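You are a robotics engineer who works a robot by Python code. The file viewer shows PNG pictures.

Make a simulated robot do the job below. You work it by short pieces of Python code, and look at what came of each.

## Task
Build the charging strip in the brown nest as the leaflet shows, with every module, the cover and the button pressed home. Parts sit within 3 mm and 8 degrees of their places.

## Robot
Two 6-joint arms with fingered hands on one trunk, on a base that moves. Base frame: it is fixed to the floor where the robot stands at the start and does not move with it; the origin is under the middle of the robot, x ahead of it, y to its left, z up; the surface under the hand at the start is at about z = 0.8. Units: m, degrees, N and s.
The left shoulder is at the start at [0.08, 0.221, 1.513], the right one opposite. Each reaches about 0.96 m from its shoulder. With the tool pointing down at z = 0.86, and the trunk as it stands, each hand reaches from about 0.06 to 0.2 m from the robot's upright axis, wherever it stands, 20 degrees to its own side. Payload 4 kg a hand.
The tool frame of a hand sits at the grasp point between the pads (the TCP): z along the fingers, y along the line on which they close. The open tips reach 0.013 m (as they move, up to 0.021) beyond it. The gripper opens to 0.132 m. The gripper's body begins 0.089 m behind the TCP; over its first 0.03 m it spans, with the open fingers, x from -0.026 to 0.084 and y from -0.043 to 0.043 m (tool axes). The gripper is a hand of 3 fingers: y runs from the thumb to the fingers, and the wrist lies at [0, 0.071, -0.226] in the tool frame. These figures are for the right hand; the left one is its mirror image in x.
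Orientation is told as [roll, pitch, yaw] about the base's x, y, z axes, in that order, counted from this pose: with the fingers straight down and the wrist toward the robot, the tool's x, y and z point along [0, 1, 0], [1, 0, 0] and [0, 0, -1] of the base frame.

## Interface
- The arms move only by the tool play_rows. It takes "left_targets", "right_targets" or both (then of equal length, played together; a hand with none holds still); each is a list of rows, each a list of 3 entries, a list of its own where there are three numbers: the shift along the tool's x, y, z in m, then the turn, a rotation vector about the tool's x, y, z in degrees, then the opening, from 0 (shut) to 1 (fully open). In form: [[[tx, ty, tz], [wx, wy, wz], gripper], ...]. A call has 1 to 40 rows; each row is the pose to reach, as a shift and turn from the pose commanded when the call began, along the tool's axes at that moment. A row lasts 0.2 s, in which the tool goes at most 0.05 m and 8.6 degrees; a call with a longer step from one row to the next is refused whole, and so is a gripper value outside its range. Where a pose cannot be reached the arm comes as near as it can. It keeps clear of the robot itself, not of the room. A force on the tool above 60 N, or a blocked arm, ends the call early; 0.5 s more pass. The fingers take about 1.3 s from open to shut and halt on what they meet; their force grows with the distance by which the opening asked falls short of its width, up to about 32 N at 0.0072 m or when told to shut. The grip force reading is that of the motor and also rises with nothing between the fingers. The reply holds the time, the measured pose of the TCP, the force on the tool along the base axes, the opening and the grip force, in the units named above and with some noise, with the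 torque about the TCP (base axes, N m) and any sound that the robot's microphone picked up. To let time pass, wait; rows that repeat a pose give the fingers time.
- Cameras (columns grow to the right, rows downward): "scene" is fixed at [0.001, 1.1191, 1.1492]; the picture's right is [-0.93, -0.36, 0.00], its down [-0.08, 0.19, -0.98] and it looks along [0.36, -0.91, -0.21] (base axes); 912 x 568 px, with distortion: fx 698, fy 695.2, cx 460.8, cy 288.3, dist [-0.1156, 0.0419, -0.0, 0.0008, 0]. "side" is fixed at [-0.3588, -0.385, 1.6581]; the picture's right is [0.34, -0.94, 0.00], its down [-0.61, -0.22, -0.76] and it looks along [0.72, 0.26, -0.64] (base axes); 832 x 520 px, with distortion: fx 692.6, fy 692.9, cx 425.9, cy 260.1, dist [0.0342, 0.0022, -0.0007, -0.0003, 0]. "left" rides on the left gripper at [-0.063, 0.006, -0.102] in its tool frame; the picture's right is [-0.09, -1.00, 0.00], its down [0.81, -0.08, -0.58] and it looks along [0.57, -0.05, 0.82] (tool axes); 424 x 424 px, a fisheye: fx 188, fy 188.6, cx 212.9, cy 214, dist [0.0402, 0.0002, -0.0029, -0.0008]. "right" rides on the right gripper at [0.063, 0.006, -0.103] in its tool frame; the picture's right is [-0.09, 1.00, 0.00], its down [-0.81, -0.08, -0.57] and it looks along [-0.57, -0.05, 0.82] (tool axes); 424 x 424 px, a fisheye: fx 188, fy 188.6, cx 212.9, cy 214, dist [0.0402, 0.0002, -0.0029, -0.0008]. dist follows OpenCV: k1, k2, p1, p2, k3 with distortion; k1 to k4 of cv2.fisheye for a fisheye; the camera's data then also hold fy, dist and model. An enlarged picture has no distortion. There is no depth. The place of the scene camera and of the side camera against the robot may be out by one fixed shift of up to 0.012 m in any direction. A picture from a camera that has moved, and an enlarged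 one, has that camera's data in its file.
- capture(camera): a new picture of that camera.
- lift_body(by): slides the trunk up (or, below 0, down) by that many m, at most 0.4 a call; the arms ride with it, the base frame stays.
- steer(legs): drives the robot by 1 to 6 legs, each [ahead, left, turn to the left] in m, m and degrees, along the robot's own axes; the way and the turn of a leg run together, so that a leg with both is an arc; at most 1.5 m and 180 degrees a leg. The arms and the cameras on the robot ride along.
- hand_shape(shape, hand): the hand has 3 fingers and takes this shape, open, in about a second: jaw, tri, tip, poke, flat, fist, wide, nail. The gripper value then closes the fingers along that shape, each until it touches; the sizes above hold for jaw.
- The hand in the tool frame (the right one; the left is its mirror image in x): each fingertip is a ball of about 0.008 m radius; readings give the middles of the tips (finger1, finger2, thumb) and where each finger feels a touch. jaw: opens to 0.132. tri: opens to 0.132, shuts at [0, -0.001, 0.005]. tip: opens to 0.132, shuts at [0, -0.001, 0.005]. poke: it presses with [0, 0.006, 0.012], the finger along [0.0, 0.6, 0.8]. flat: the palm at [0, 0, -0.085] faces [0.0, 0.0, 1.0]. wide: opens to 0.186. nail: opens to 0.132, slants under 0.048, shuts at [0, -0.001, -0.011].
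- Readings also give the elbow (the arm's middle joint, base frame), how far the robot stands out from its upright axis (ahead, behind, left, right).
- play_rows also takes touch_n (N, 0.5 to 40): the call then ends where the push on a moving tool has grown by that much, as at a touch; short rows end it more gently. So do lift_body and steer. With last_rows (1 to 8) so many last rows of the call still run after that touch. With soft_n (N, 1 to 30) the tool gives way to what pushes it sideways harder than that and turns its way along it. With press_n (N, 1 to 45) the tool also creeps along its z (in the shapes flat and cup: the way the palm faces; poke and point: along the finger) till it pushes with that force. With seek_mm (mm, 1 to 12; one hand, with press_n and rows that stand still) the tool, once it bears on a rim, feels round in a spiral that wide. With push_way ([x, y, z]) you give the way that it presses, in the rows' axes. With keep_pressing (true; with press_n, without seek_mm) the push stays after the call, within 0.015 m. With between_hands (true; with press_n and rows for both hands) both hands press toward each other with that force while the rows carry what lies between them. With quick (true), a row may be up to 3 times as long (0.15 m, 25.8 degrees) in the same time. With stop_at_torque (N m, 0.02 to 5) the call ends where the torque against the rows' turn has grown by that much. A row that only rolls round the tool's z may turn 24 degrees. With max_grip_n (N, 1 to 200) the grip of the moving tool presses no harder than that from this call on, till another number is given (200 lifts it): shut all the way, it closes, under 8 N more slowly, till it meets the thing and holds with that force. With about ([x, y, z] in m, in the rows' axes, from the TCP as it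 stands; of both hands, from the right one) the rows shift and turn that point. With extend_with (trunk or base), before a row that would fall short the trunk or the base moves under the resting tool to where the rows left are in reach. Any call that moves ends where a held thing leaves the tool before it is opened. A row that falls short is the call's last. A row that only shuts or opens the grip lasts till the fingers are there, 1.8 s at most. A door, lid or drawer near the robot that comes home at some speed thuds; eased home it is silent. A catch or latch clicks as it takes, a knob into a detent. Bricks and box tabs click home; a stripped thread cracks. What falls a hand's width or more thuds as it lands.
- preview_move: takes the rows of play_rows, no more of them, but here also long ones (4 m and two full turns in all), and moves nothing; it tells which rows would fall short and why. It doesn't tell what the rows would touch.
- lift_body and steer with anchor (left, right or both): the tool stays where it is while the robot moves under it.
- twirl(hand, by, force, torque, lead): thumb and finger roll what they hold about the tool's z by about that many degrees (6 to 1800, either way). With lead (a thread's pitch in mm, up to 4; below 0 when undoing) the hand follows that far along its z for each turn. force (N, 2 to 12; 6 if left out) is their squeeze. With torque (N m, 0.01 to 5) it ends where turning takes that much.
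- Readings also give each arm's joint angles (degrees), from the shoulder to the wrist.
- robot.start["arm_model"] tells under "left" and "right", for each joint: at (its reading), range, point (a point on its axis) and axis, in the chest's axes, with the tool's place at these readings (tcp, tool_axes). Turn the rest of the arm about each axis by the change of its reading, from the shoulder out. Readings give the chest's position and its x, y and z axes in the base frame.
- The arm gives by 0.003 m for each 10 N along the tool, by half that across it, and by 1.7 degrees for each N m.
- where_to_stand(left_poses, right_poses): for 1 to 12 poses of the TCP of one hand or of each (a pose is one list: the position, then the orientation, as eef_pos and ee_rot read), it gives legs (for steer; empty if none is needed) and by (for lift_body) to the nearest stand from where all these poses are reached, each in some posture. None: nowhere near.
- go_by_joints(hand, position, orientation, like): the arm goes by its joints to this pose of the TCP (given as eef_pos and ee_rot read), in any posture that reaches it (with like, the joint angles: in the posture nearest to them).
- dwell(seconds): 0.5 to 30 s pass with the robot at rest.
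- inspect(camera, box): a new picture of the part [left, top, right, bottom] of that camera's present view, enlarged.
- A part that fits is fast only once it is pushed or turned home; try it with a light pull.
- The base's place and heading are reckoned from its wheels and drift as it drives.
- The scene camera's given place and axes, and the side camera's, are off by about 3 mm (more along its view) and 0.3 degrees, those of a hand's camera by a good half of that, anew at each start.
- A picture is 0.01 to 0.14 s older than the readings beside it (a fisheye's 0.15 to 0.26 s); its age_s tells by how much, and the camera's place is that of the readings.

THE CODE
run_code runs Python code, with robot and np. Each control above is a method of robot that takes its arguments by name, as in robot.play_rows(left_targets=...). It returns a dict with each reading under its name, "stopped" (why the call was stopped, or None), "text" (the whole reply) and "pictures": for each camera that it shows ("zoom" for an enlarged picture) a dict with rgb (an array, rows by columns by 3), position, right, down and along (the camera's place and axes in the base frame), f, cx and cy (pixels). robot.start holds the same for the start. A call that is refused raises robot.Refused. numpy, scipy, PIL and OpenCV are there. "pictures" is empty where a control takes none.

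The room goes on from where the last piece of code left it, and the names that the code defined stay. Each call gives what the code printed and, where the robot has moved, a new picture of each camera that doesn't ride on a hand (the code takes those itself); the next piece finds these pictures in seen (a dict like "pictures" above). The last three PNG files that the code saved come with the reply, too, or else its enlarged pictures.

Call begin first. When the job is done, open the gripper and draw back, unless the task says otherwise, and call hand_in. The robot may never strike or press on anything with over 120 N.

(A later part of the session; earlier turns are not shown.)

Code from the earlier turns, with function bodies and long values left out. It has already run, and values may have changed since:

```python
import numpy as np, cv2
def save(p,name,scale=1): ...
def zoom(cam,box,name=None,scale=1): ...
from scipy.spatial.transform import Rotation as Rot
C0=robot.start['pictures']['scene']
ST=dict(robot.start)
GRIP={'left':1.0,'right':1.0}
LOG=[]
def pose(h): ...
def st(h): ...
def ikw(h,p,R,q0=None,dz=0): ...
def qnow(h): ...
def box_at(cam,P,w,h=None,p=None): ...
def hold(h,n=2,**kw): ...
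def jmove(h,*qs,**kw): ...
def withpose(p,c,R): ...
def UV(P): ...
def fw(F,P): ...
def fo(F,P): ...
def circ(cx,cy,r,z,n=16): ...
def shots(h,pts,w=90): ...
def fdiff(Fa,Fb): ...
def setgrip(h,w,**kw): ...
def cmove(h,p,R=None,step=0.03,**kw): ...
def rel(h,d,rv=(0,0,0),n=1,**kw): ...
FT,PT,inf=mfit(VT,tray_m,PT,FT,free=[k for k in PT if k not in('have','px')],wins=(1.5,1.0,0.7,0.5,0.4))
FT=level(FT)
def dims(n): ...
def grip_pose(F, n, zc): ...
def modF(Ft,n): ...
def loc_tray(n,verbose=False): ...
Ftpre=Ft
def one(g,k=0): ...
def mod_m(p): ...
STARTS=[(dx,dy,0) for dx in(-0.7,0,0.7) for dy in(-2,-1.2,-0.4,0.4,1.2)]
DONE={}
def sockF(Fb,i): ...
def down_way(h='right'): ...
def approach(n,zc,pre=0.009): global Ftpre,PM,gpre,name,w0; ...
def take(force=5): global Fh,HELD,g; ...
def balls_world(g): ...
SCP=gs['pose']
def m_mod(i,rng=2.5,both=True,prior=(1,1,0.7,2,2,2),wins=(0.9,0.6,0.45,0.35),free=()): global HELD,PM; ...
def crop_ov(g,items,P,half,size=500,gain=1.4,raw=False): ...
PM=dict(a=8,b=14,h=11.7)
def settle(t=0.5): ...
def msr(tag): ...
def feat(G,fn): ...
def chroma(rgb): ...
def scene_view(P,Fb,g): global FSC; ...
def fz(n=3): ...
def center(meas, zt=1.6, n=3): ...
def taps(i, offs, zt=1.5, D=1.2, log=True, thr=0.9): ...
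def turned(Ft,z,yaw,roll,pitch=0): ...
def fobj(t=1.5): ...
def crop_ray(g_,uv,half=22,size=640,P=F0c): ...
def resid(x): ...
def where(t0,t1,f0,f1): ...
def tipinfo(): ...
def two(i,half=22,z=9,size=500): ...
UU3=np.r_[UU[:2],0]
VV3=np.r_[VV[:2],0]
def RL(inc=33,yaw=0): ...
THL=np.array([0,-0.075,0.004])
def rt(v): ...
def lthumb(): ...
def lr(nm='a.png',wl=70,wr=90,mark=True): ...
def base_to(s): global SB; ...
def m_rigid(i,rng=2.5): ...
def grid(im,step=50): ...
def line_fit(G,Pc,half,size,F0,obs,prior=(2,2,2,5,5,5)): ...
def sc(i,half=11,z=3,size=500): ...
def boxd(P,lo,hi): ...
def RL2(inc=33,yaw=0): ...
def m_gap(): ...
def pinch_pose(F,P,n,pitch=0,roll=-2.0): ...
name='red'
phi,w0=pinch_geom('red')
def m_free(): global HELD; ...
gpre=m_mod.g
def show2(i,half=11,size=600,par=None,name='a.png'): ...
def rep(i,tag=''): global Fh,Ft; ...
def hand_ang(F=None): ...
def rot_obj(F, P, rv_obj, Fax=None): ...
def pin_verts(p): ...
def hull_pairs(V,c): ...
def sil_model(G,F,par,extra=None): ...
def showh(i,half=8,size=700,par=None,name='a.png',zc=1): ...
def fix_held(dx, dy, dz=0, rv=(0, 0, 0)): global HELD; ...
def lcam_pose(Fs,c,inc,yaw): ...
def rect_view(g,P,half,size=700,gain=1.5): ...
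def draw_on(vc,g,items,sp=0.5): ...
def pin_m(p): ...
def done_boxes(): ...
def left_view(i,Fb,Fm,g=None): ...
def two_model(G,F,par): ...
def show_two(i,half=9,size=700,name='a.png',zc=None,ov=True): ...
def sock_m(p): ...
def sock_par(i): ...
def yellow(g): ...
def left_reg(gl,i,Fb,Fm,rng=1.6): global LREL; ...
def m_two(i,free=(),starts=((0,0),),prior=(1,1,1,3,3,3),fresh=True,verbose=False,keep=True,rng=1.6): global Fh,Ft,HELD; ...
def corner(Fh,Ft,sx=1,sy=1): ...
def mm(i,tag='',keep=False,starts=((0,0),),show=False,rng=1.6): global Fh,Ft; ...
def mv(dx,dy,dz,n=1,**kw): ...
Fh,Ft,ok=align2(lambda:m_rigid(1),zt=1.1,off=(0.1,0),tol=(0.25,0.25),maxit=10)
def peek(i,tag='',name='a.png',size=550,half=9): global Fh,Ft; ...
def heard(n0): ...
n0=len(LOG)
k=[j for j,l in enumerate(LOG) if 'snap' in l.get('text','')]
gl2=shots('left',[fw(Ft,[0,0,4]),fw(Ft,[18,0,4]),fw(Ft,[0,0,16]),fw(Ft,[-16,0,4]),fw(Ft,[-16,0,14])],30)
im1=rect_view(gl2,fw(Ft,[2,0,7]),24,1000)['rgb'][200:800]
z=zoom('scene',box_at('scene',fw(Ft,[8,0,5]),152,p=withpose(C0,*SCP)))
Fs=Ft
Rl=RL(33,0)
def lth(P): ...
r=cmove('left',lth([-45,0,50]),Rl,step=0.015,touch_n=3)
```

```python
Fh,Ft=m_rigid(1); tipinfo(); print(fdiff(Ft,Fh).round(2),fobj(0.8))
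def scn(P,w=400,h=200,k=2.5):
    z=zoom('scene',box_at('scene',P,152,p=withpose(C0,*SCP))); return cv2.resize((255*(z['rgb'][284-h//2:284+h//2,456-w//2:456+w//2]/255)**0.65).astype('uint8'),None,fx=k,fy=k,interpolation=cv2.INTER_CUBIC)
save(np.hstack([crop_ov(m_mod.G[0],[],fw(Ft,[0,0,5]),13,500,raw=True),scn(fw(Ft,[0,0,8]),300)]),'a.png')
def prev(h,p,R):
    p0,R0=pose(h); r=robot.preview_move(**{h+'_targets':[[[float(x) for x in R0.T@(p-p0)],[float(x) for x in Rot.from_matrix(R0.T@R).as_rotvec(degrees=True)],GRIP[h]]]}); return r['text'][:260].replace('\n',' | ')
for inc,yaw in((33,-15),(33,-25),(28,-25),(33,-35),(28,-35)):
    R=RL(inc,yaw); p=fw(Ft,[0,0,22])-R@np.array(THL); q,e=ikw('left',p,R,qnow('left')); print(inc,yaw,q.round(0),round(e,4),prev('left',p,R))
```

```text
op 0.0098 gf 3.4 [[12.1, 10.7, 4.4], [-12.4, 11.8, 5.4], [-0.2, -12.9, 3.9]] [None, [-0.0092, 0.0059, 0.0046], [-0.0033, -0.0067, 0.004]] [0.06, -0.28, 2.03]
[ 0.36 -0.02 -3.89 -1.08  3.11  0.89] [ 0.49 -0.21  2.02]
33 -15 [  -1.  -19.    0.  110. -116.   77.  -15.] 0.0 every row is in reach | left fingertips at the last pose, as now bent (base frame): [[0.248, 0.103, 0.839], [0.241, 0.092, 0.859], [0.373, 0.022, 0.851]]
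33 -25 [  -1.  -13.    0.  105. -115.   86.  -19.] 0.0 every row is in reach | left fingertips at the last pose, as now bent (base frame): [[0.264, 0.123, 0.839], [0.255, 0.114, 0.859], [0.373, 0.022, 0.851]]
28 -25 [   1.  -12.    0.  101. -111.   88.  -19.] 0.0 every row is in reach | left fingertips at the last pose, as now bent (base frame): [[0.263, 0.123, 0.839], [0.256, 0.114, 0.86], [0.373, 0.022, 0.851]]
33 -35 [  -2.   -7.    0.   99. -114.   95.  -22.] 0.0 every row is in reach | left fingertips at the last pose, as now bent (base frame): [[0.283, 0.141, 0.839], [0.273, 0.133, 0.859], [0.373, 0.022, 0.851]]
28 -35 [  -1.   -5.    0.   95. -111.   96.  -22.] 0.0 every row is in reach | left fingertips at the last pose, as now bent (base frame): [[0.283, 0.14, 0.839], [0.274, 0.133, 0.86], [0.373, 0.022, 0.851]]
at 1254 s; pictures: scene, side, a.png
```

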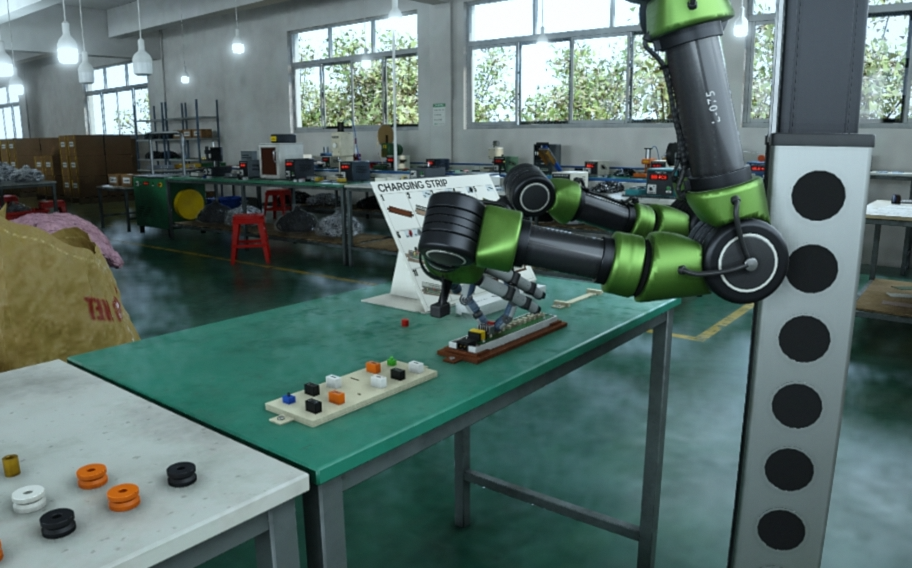

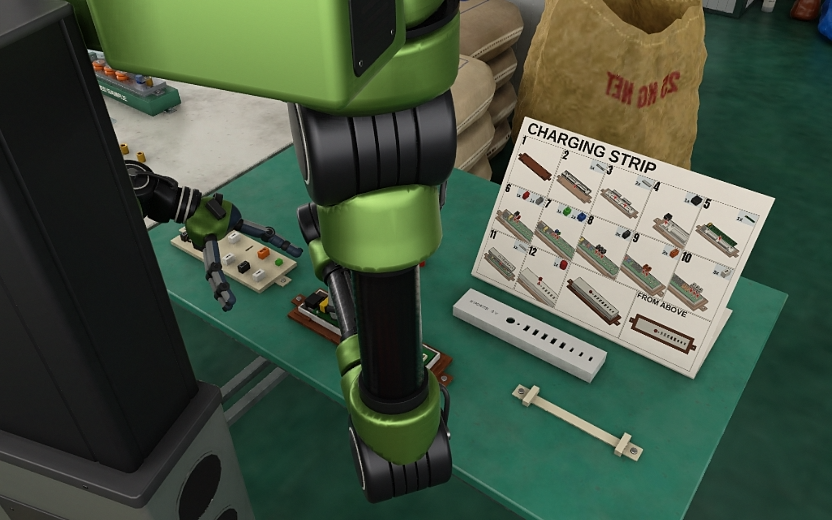

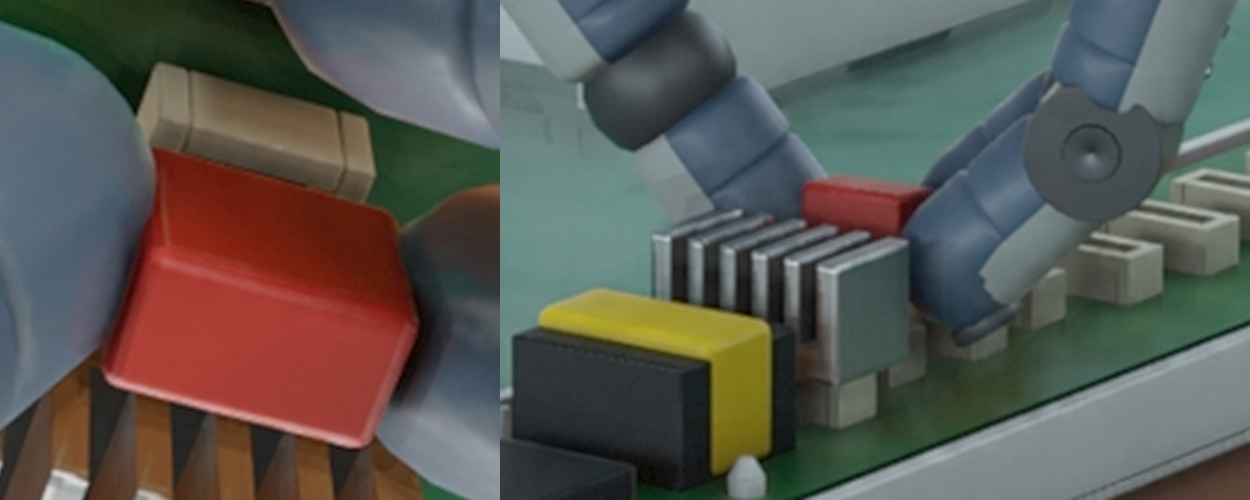

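```python
Fs=Ft; Rl=RL(33,-25)
cmove('left',lth([-70,0,80]),Rl); r=cmove('left',lth([-25,0,42]),Rl,step=0.015,touch_n=3); print(r['stopped'])
r=cmove('left',lth([0.5,0,32]),Rl,step=0.008,touch_n=2); print(r['stopped']); st('left')
Fh,Ft=m_rigid(1); print(fo(Ft,pose('left')[0]+pose('left')[1]@np.array(ST['left_fingertips'][2])).round(1)); tipinfo()
def ring(p): return circ(0,0,0.01,0,4)+[[(0,0,-5),(0,0,35)]],[]
gr=shots('right',[fw(Ft,[0,0,16])],90); im=crop_ov(gr,[(Ft,ring,{})],fw(Ft,[0,0,16]),22,500)
save(np.hstack([im,scn(fw(Ft,[0,0,18]),300)]),'a.png')
```

```text
None
None
left [0.3184 0.0725 0.8627] [56.9, 0.0, 138.8] F [-0.9, 0.5, 0.0] M [0.02, 0.03, 0.01] op 0.132 gf 0.1 q [-1.3, -13.3, 0.0, 107.4, -115.2, 86.8, -16.8] ch [0.015, 0.0486, 1.3735]
[ 1.9  0.1 32.2]
   op 0.0098 gf 3.2 [[12.1, 10.7, 4.4], [-12.4, 11.8, 5.4], [-0.2, -12.9, 3.9]] [None, [-0.0088, 0.0067, 0.0048], [-0.003, -0.0059, 0.0037]] [-0.47, 0.22, 1.85]
at 1260 s; pictures: scene, side, a.png
```

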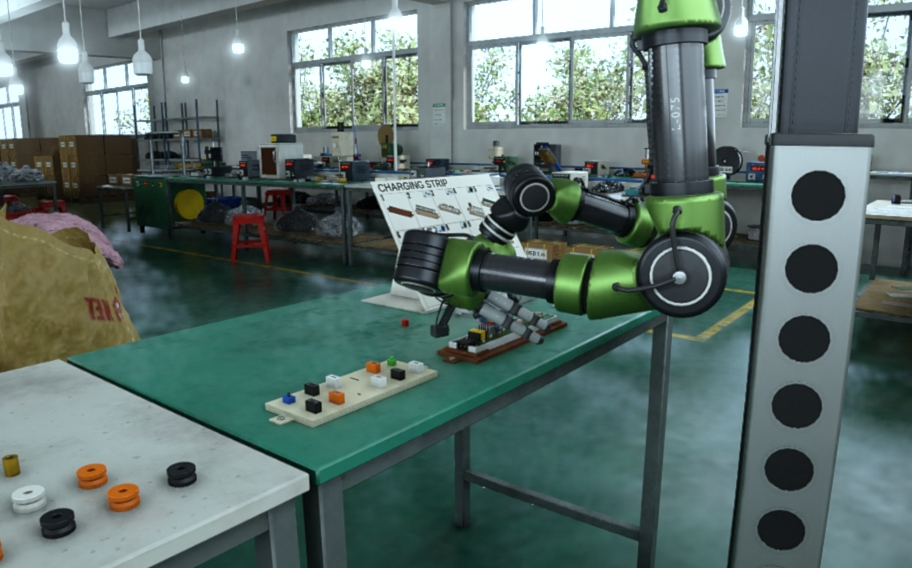

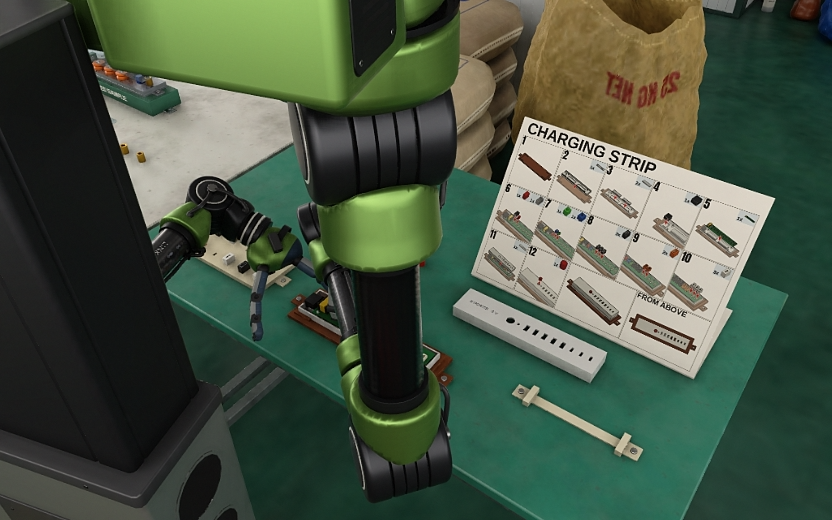

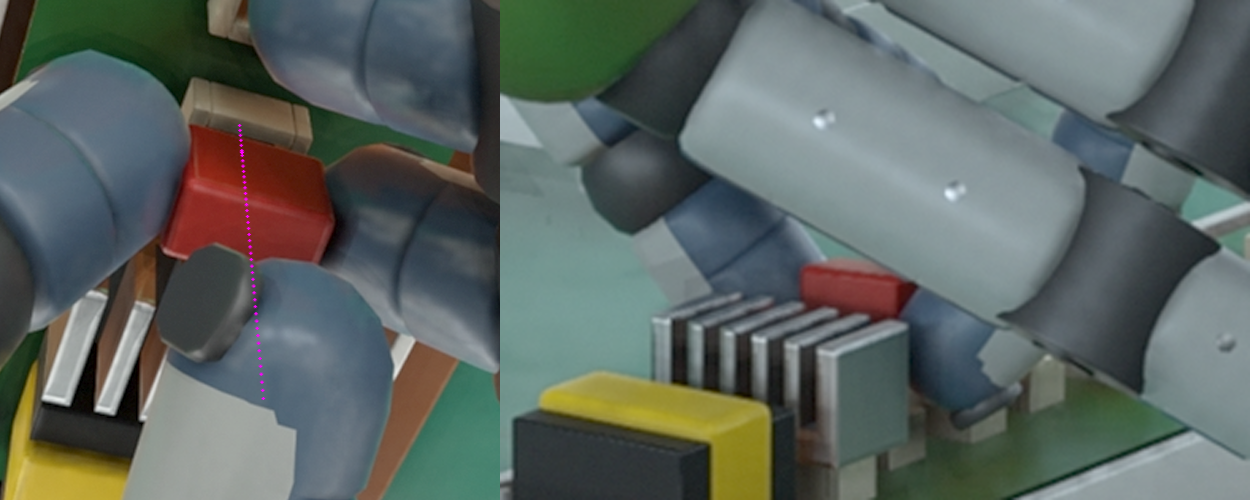

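```python
n0=len(LOG)
rel('left',Ft[1]@np.array([-1.3,0.9,-3])*1e-3,n=2); r=rel('left',[0,0,-0.007],n=7,touch_n=2); print(r['stopped']); st('left'); z0=ST['left_eef_pos'][2]
r=hold('left',8,press_n=7,push_way=down_way('left')); st('left'); st('right'); print('sank',round((z0-ST['left_eef_pos'][2])*1e3,1),heard(n0))
gr=shots('right',[fw(Ft,[0,0,10])],90); save(np.hstack([crop_ov(gr,[],fw(Ft,[0,0,10]),18,500,raw=True),scn(fw(Ft,[0,0,12]),300)]),'a.png')
```

```text
STOPPED: stopped in row 7 (left hand): the force on the tool changed by as much as was asked; the commanded pose now lies on the row's line, as far along as the tool got
stopped in row 7 (left hand): the force on the tool changed by as much as was asked; the commanded pose now lies on the row's line, as far along as the tool got
left [0.32   0.0743 0.8529] [56.8, 0.1, 138.9] F [-0.6, -0.4, 1.2] M [-0.07, -0.07, -0.07] op 0.1307 gf 0.0 q [-1.1, -13.1, 0.0, 105.6, -114.9, 86.2, -18.5] ch [0.0149, 0.0486, 1.3735]
left [0.3197 0.0743 0.8505] [57.2, 0.5, 139.0] F [0.4, -0.5, 6.0] M [-0.34, -0.36, -0.02] op 0.1319 gf 0.0 q [-0.8, -13.0, 0.0, 104.9, -114.4, 86.1, -19.2] ch [0.0146, 0.0487, 1.3735]
right [0.3738 0.0157 0.8401] [-1.5, -3.1, -171.6] F [-0.4, -0.7, 1.3] M [0.01, 0.02, -0.03] op 0.0093 gf 3.3 q [-37.8, -14.0, 0.0, 121.9, -16.6, -74.6, -150.6] ch [0.0146, 0.0487, 1.3735]
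sank 2.4 []
at 1266 s; pictures: scene, side, a.png
```

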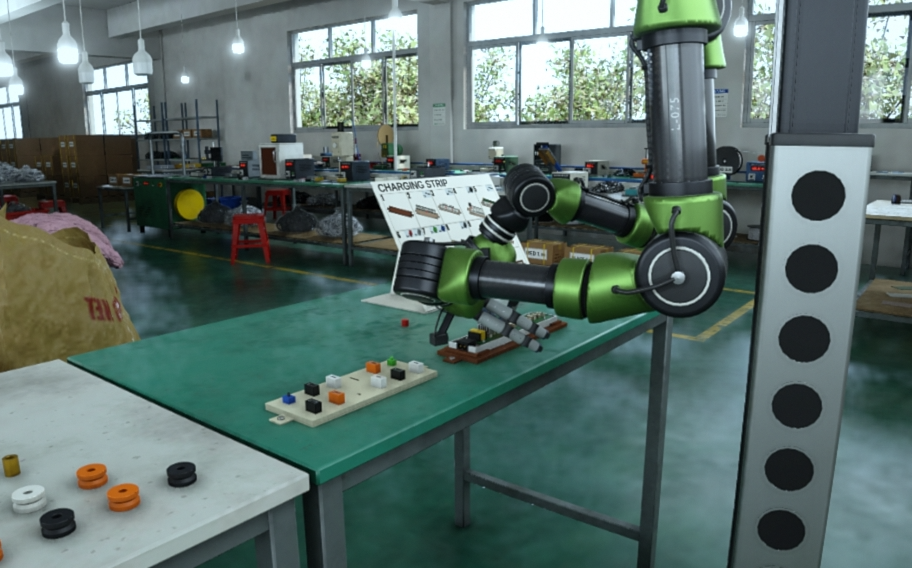

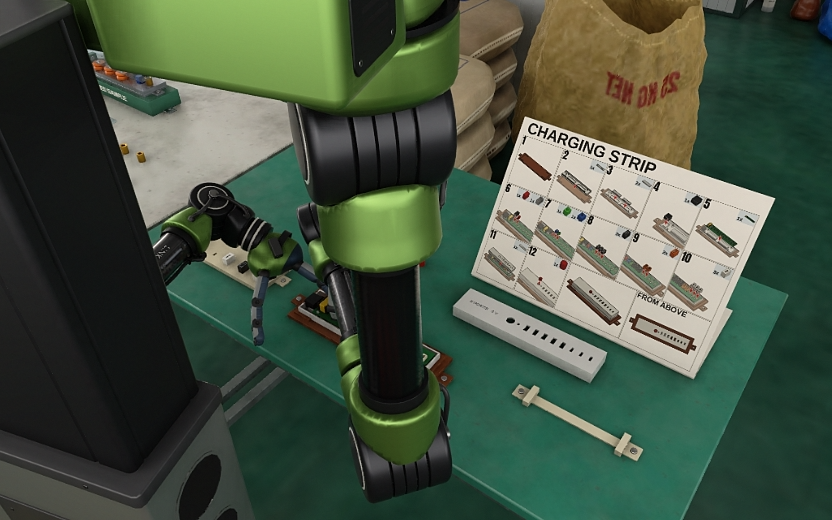

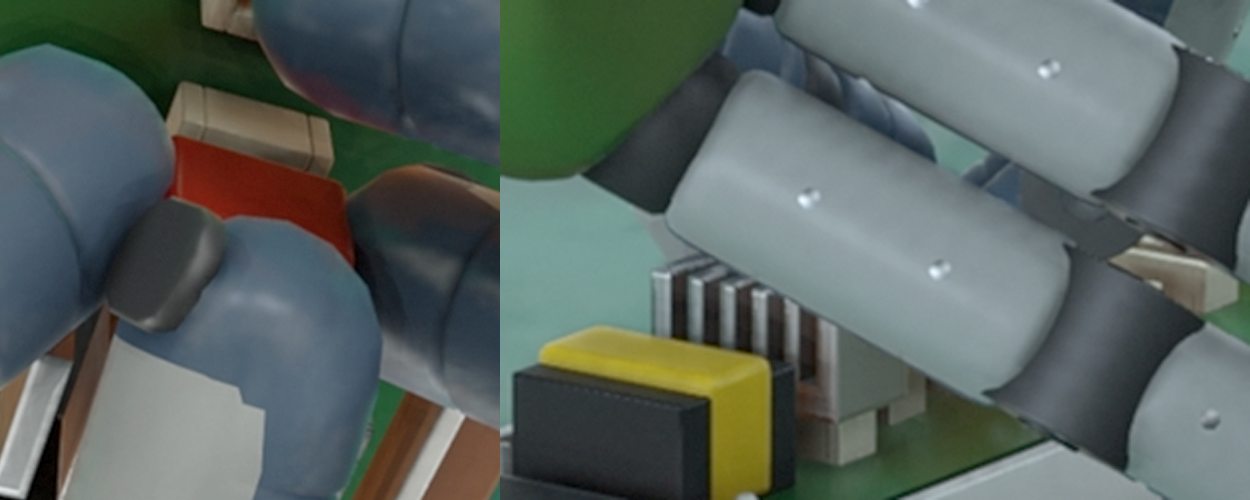

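```python
def lpress(F,n=8):
    r=hold('left',n,press_n=F,push_way=down_way('left')); st('left'); st('right')
    th=pose('left')[0]+pose('left')[1]@np.array(THL); print('thumb',fo(Ft,th).round(1),heard(n0))
    gr=shots('right',[fw(Ft,[0,0,10])],90); save(np.hstack([crop_ov(gr,[],fw(Ft,[0,0,10]),18,500,raw=True),scn(fw(Ft,[0,0,12]),300)]),'a.png')
print(fo(Ft,pose('left')[0]+pose('left')[1]@np.array(THL)).round(1))
lpress(12)
```

```text
[-0.3  1.1 20.8]
left [0.3215 0.0738 0.8479] [57.2, 1.3, 138.9] F [-1.0, 0.3, 10.2] M [-0.53, -0.56, -0.04] op 0.1319 gf 0.0 q [-0.7, -12.9, 0.0, 104.2, -113.8, 85.8, -20.3] ch [0.0139, 0.0503, 1.3735]
right [0.3737 0.0157 0.8399] [-1.5, -3.1, -171.7] F [1.5, 0.5, 0.5] M [-0.03, 0.02, -0.04] op 0.0092 gf 3.4 q [-37.8, -14.0, 0.0, 121.8, -16.7, -74.6, -150.6] ch [0.0139, 0.0503, 1.3735]
thumb [-0.2  2.9 19.3] []
at 1268 s; pictures: scene, side, a.png
```

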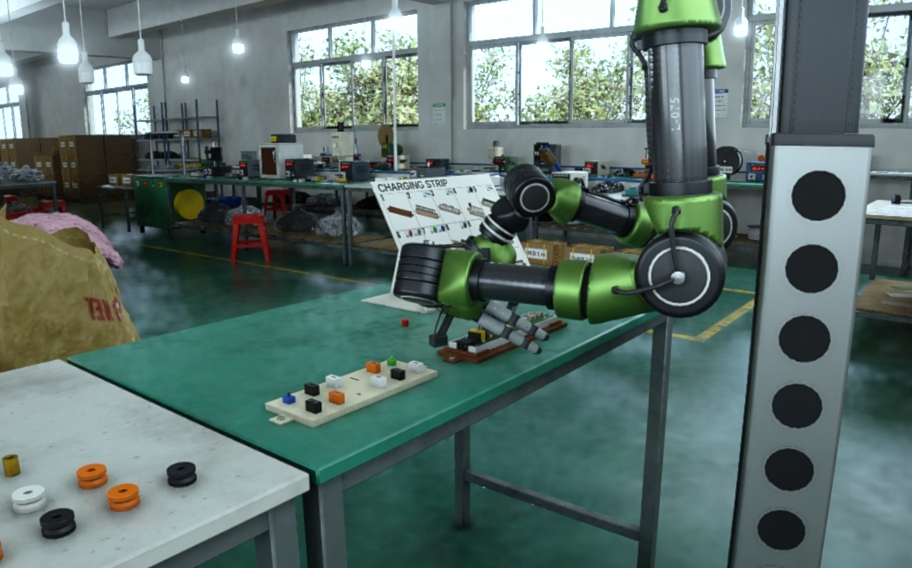

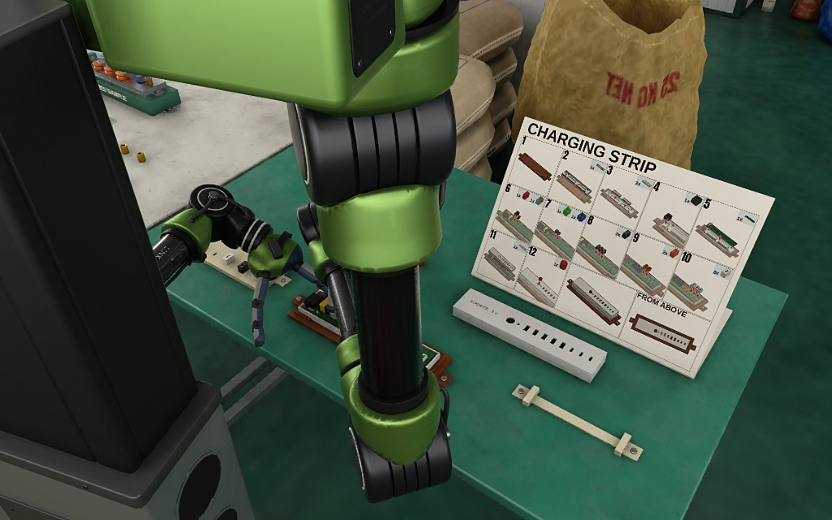

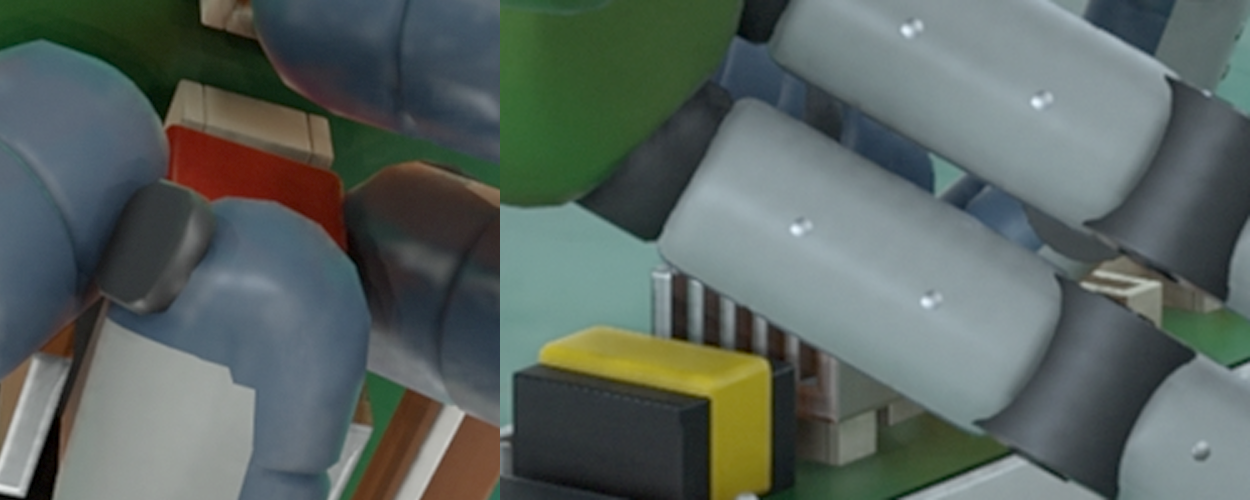

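```python
rel('left',Ft[1]@np.array([0,-2.0,0])*1e-3,n=2); lpress(18)
```

```text
>> heard: snap
left [0.3194 0.0746 0.8449] [57.1, 2.2, 138.8] F [-0.5, 1.6, 17.6] M [-0.88, -0.91, -0.01] op 0.1319 gf 0.1 q [-0.3, -13.2, 0.0, 103.5, -113.1, 85.5, -21.9] ch [0.0135, 0.0504, 1.3736]
right [0.3738 0.0158 0.8399] [-1.5, -3.1, -171.6] F [0.9, -0.9, -3.0] M [-0.06, 0.03, -0.02] op 0.0091 gf 3.4 q [-37.8, -13.9, 0.0, 121.8, -16.7, -74.6, -150.6] ch [0.0135, 0.0504, 1.3736]
thumb [-0.2  0.6 17.4] ['snap']
at 1270 s; pictures: scene, side, a.png
```

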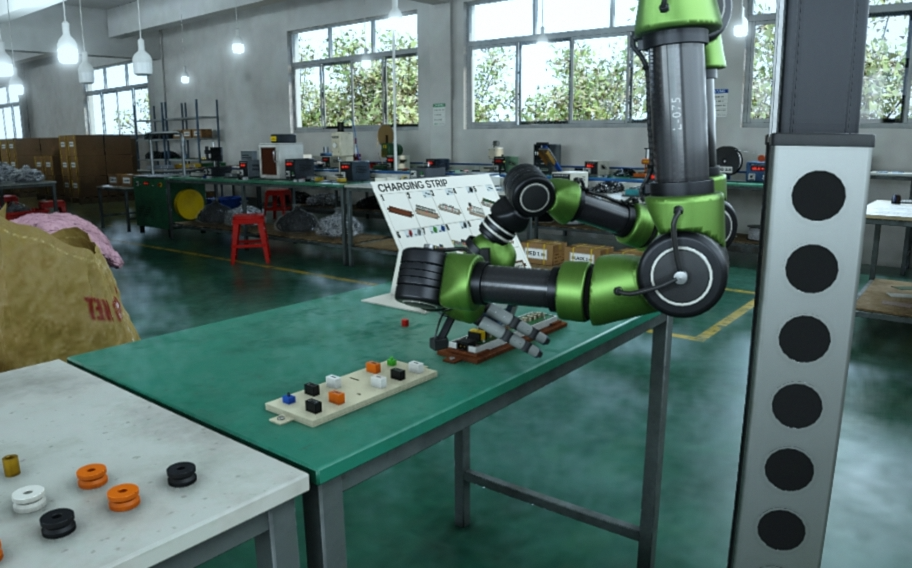

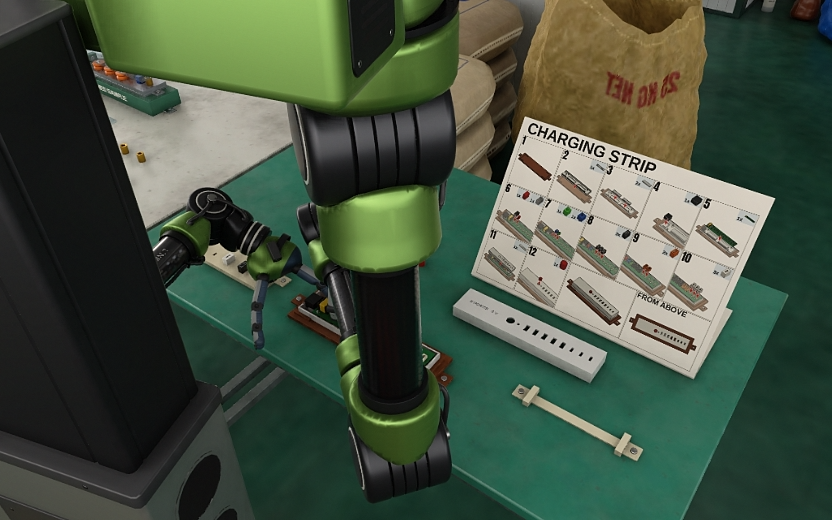

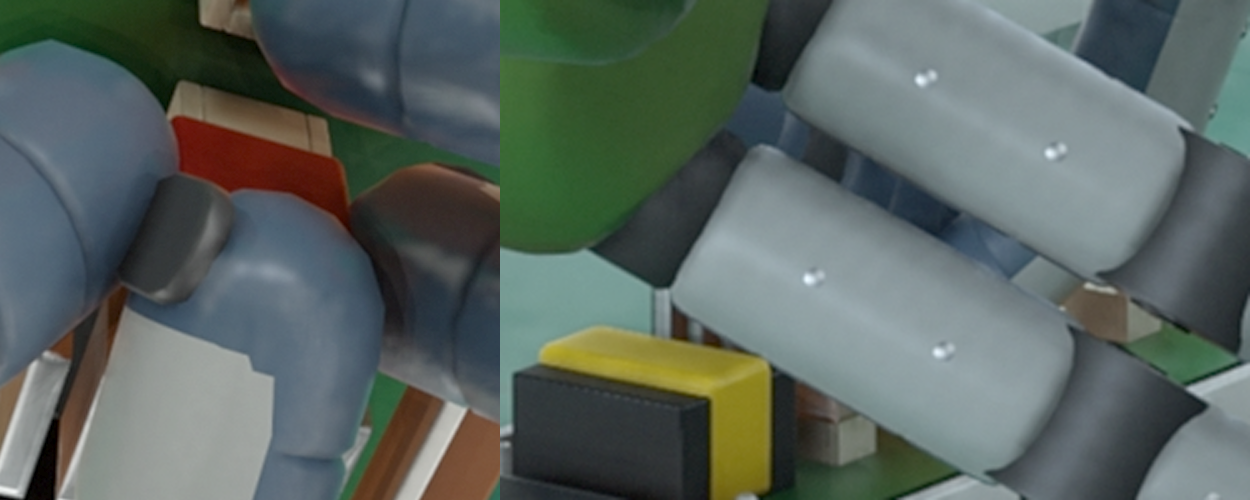

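```python
rel('left',[0,0,0.02],n=4); cmove('left',lth([-25,0,45]),Rl,step=0.015); cmove('left',lth([-80,40,90]),Rl)
print(fobj(0.8)); setgrip('right',w0+0.008,max_grip_n=200); rel('right',[0,0,0.025],n=4); print(heard(n0))
DONE[1]='red'
setgrip('left',0.01); p,R=lcam_pose(sockF(m_mod.Fb,2),(-70,130,14),28,-12)
cmove('left',p+0.08*VV3+0.02*UU3+[0,0,0.08],R); cmove('left',p+0.01*UU3+[0,0,0.02],R,step=0.02); r=cmove('left',p,R,step=0.008,touch_n=3); settle(0.5)
gl2=shots('left',[fw(Ft,[0,0,4]),fw(Ft,[18,0,4]),fw(Ft,[-16,0,4])],30)
im1=rect_view(gl2,fw(Ft,[0,0,4]),24,1000)['rgb'][250:750]
save(np.vstack([im1,scn(fw(Ft,[0,0,6]))]),'a.png')
```

```text
[ 0.03 -0.03 -0.65]
['snap']
at 1288 s; pictures: scene, side, a.png
```

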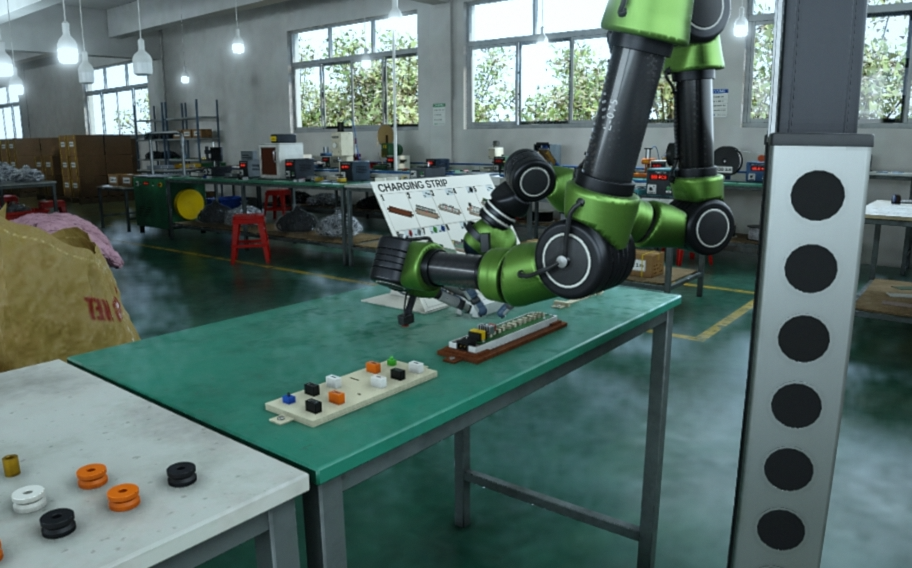

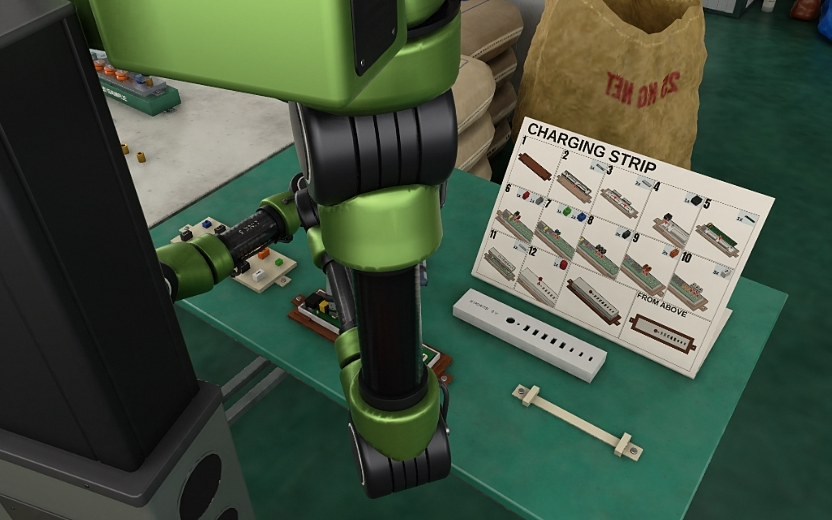

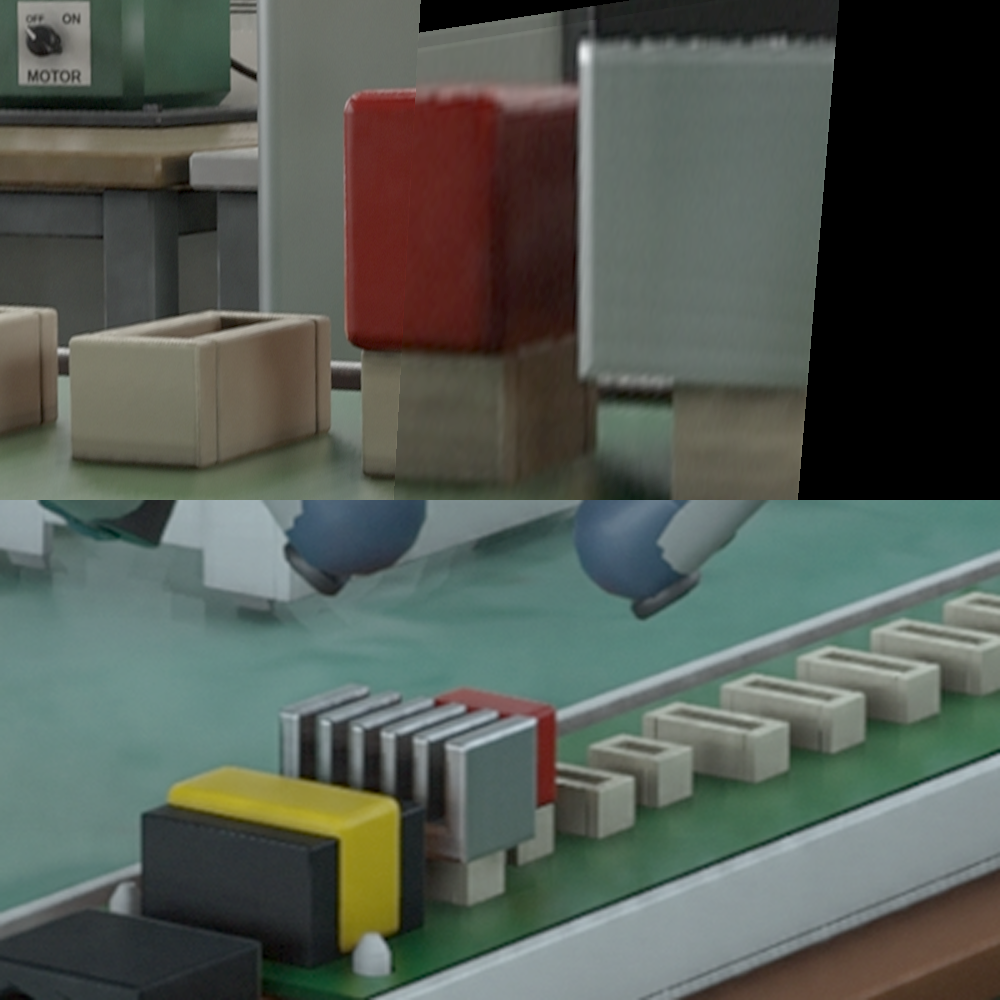

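```python
print({k:(round(float(v),2) if np.isscalar(v) else v) for k,v in PT.items() if k!='names'}); print(STARTS)
QW=np.array([34.8,21.4,0,97.2,-109.7,106.1,2.0]); QPARK=np.array([85,14.5,0,111,-111,102,8.])
def left_park():
    p,R=pose('left')
    if p[2]<0.95:
        if p[2]<0.87: rel('left',[0,0,0.025],n=2)
        p,R=pose('left'); cmove('left',np.r_[(p+0.08*VV3+0.03*UU3)[:2],0.97],R)
    jmove('left',QW,QPARK)
rel('right',[0,0,0.89-pose('right')[0][2]],n=2)
left_park(); base_to(0.15); st('left'); st('right')
for n in PT['have']:
    p,R=grip_pose(modF(FT,n),n,9.5); q,e=ikw('right',p,R,qnow('right')); print(n,UV(p),q.round(0),round(e,4))
```

```text
{'L': 243.7, 'Wd': 95.89, 'px': 40.0, 'py': 24.99, 'usb_a': 11.05, 'usb_b': 19.97, 'usb_h': 13.42, 'sink_a': 13.93, 'sink_b': 25.87, 'sink_h': 13.15, 'red_a': 7.5, 'red_b': 13.77, 'red_h': 10.56, 'blue_a': 11.79, 'blue_b': 13.82, 'blue_h': 8.25, 'green_a': 8.88, 'green_b': 11.88, 'green_h': 8.03, 'have': ['blue', 'black0', 'white0', 'orange0', 'green', 'black1', 'orange1', 'white1', 'black2', 'white2']}
[(-0.7, -2, 0), (-0.7, -1.2, 0), (-0.7, -0.4, 0), (-0.7, 0.4, 0), (-0.7, 1.2, 0), (0, -2, 0), (0, -1.2, 0), (0, -0.4, 0), (0, 0.4, 0), (0, 1.2, 0), (0.7, -2, 0), (0.7, -1.2, 0), (0.7, -0.4, 0), (0.7, 0.4, 0), (0.7, 1.2, 0)]
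base [0.0429, 0.1444, -0.1]
left [0.3398 0.698  1.0652] [55.4, 2.4, -139.7] F [1.3, -0.2, 0.2] M [-0.02, 0.04, -0.01] op 0.0106 gf 0.1 q [85.0, 14.3, 0.0, 111.9, -110.7, 102.4, 8.5] ch [0.0408, 0.1427, 1.3725]
right [0.4003 0.1078 0.8887] [-1.6, -3.0, -171.6] F [0.3, -0.8, -0.1] M [-0.02, 0.0, -0.03] op 0.0196 gf 0.0 q [-37.7, -11.9, 0.0, 128.6, -16.1, -83.0, -153.2] ch [0.0408, 0.1427, 1.3725]
blue [0.4006 0.5225 0.8243] [ -54.   32.    0.   60.  -30.  -64. -129.] 0.0
black0 [0.4    0.4823 0.8243] [ -53.   26.    0.   70.  -31.  -70. -128.] 0.0
white0 [0.4    0.4423 0.8243] [ -51.   19.    0.   80.  -29.  -72. -131.] 0.0
orange0 [0.3998 0.3623 0.8243] [ -47.    8.    0.   95.  -27.  -74. -137.] 0.0
green [0.4004 0.3226 0.8243] [ -43.    2.    0.  102.  -21.  -71. -147.] 0.0
black1 [0.3501 0.5224 0.8243] [ -59.   30.    0.   63.  -33.  -71. -121.] 0.0
orange1 [0.35   0.4824 0.8243] [ -58.   23.    0.   75.  -32.  -74. -124.] 0.0
white1 [0.3499 0.4024 0.8243] [ -55.   11.    0.   92.  -31.  -77. -130.] 0.0
black2 [0.3499 0.3624 0.8243] [ -53.    5.    0.   99.  -30.  -77. -132.] 0.0
white2 [0.3498 0.3224 0.8243] [ -51.   -1.    0.  106.  -28.  -77. -134.] 0.0
at 1299 s; pictures: scene, side
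```

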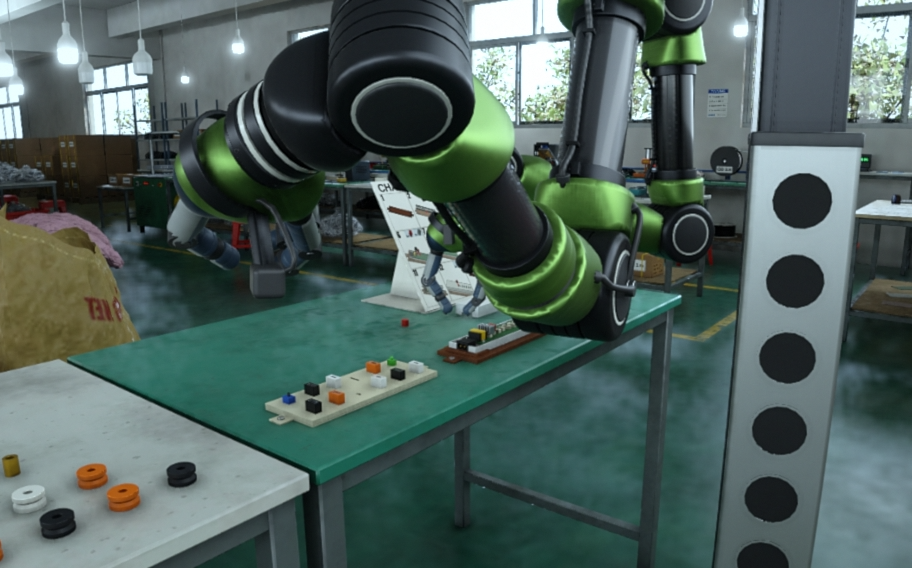

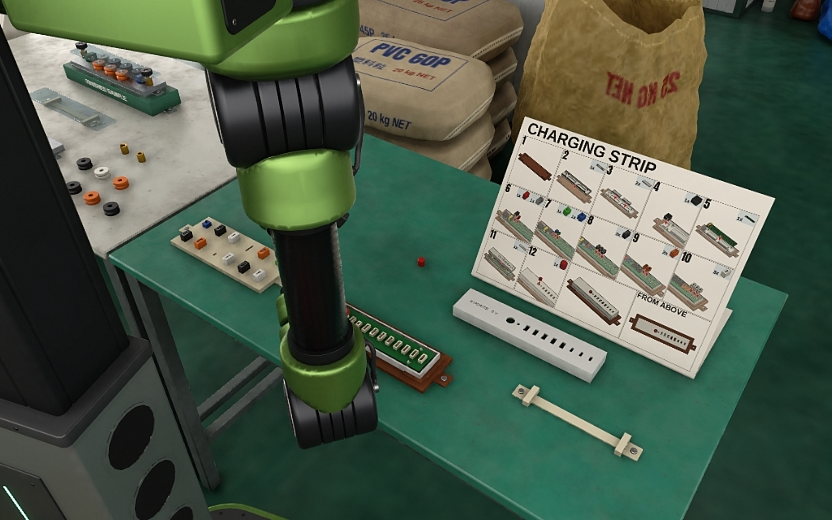

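```python
approach('blue',9.6); tipinfo()
def show_pre(): save(np.hstack([crop_ov(one(gpre),[(modF(Ftpre,name),mod_m,PM)],fw(modF(Ftpre,name),[0,0,6]),20,600),scn(fw(modF(FT,name),[0,0,8]),300,240)]),'a.png')
PM=dict(zip('abh',dims('blue'))); show_pre()
```

```text
tray [ 0.6  1.5  0.1  0.1 -0.1 -0.1] 0.72
tcp err (obj axes) [-0.01  0.48 -0.02] 0.75
right [0.5299 0.3911 0.8241] [-0.1, 0.3, -171.0] F [-0.4, 0.7, 0.1] M [0.02, -0.01, 0.02] op 0.0201 gf 0.0 q [-53.5, 30.6, 0.0, 62.6, -29.8, -65.0, -129.7] ch [0.0424, 0.1454, 1.3742]
   op 0.0201 gf 0.0 [[12.3, 17.9, 4.9], [-12.0, 18.0, 5.0], [0.6, -19.4, 3.7]] None [-0.17, -0.34, -0.17]
at 1307 s; pictures: scene, side, a.png
```

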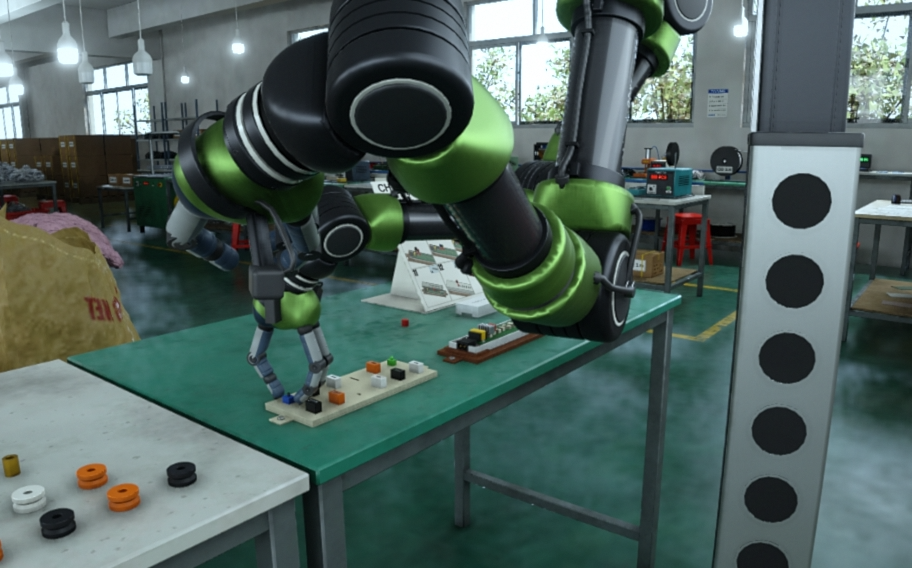

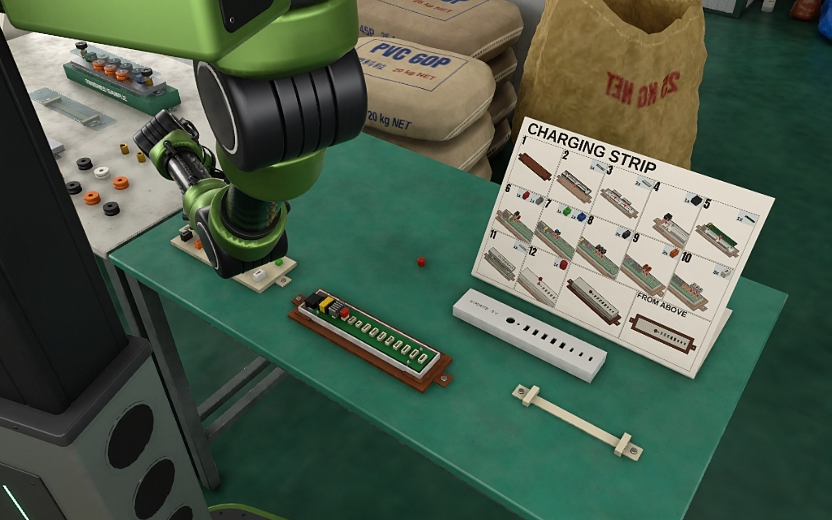

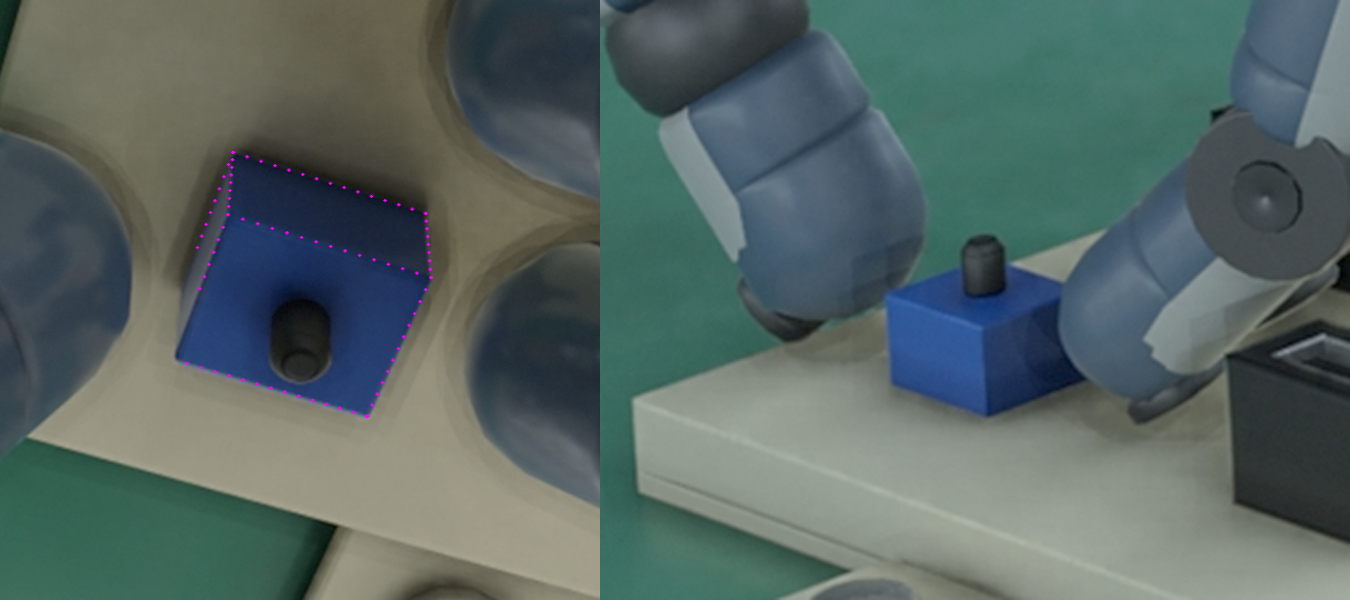

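```python
rel('right',[0,0,-0.0012]); print(fobj(0.8)); tipinfo()
Ftpre,gpre=loc_tray(name)
PM=dict(a=11.9,b=13.9,h=8.2,sr=1.9,sh=5)
n0=len(LOG); take(4); tipinfo(); print(heard(n0))
```

```text
[-0.19  0.2   0.35]
   op 0.0202 gf 0.0 [[12.3, 17.9, 4.9], [-12.0, 18.0, 5.0], [0.6, -19.4, 3.7]] None [0.24, 0.13, 0.35]
  pos [0.5304 0.3905 0.8237] F [-0.2, -0.1, -0.4] M [-0.01, -0.01, 0.03] op 0.0077 gf 4.6 touch [None, [-0.0092, 0.0074, 0.0062], [-0.0031, -0.006, 0.006]]
  pos [0.5312 0.3908 0.8348] F [0.4, 0.0, -0.2] M [0.04, 0.0, 0.0] op 0.0077 gf 4.3 touch [None, [-0.0082, 0.0072, 0.0062], [-0.0026, -0.0057, 0.0058]]
in hand vs nominal [-0.05 -0.29 -0.37 -1.01  0.54 -1.93] inl 1.00
   op 0.0077 gf 4.0 [[12.2, 9.9, 3.7], [-12.1, 13.5, 5.8], [0.3, -11.6, 4.2]] [None, [-0.0087, 0.0065, 0.0066], [-0.0022, -0.0055, 0.0061]] [0.14, 0.21, 0.13]
[]
at 1315 s; pictures: scene, side, a.png
```

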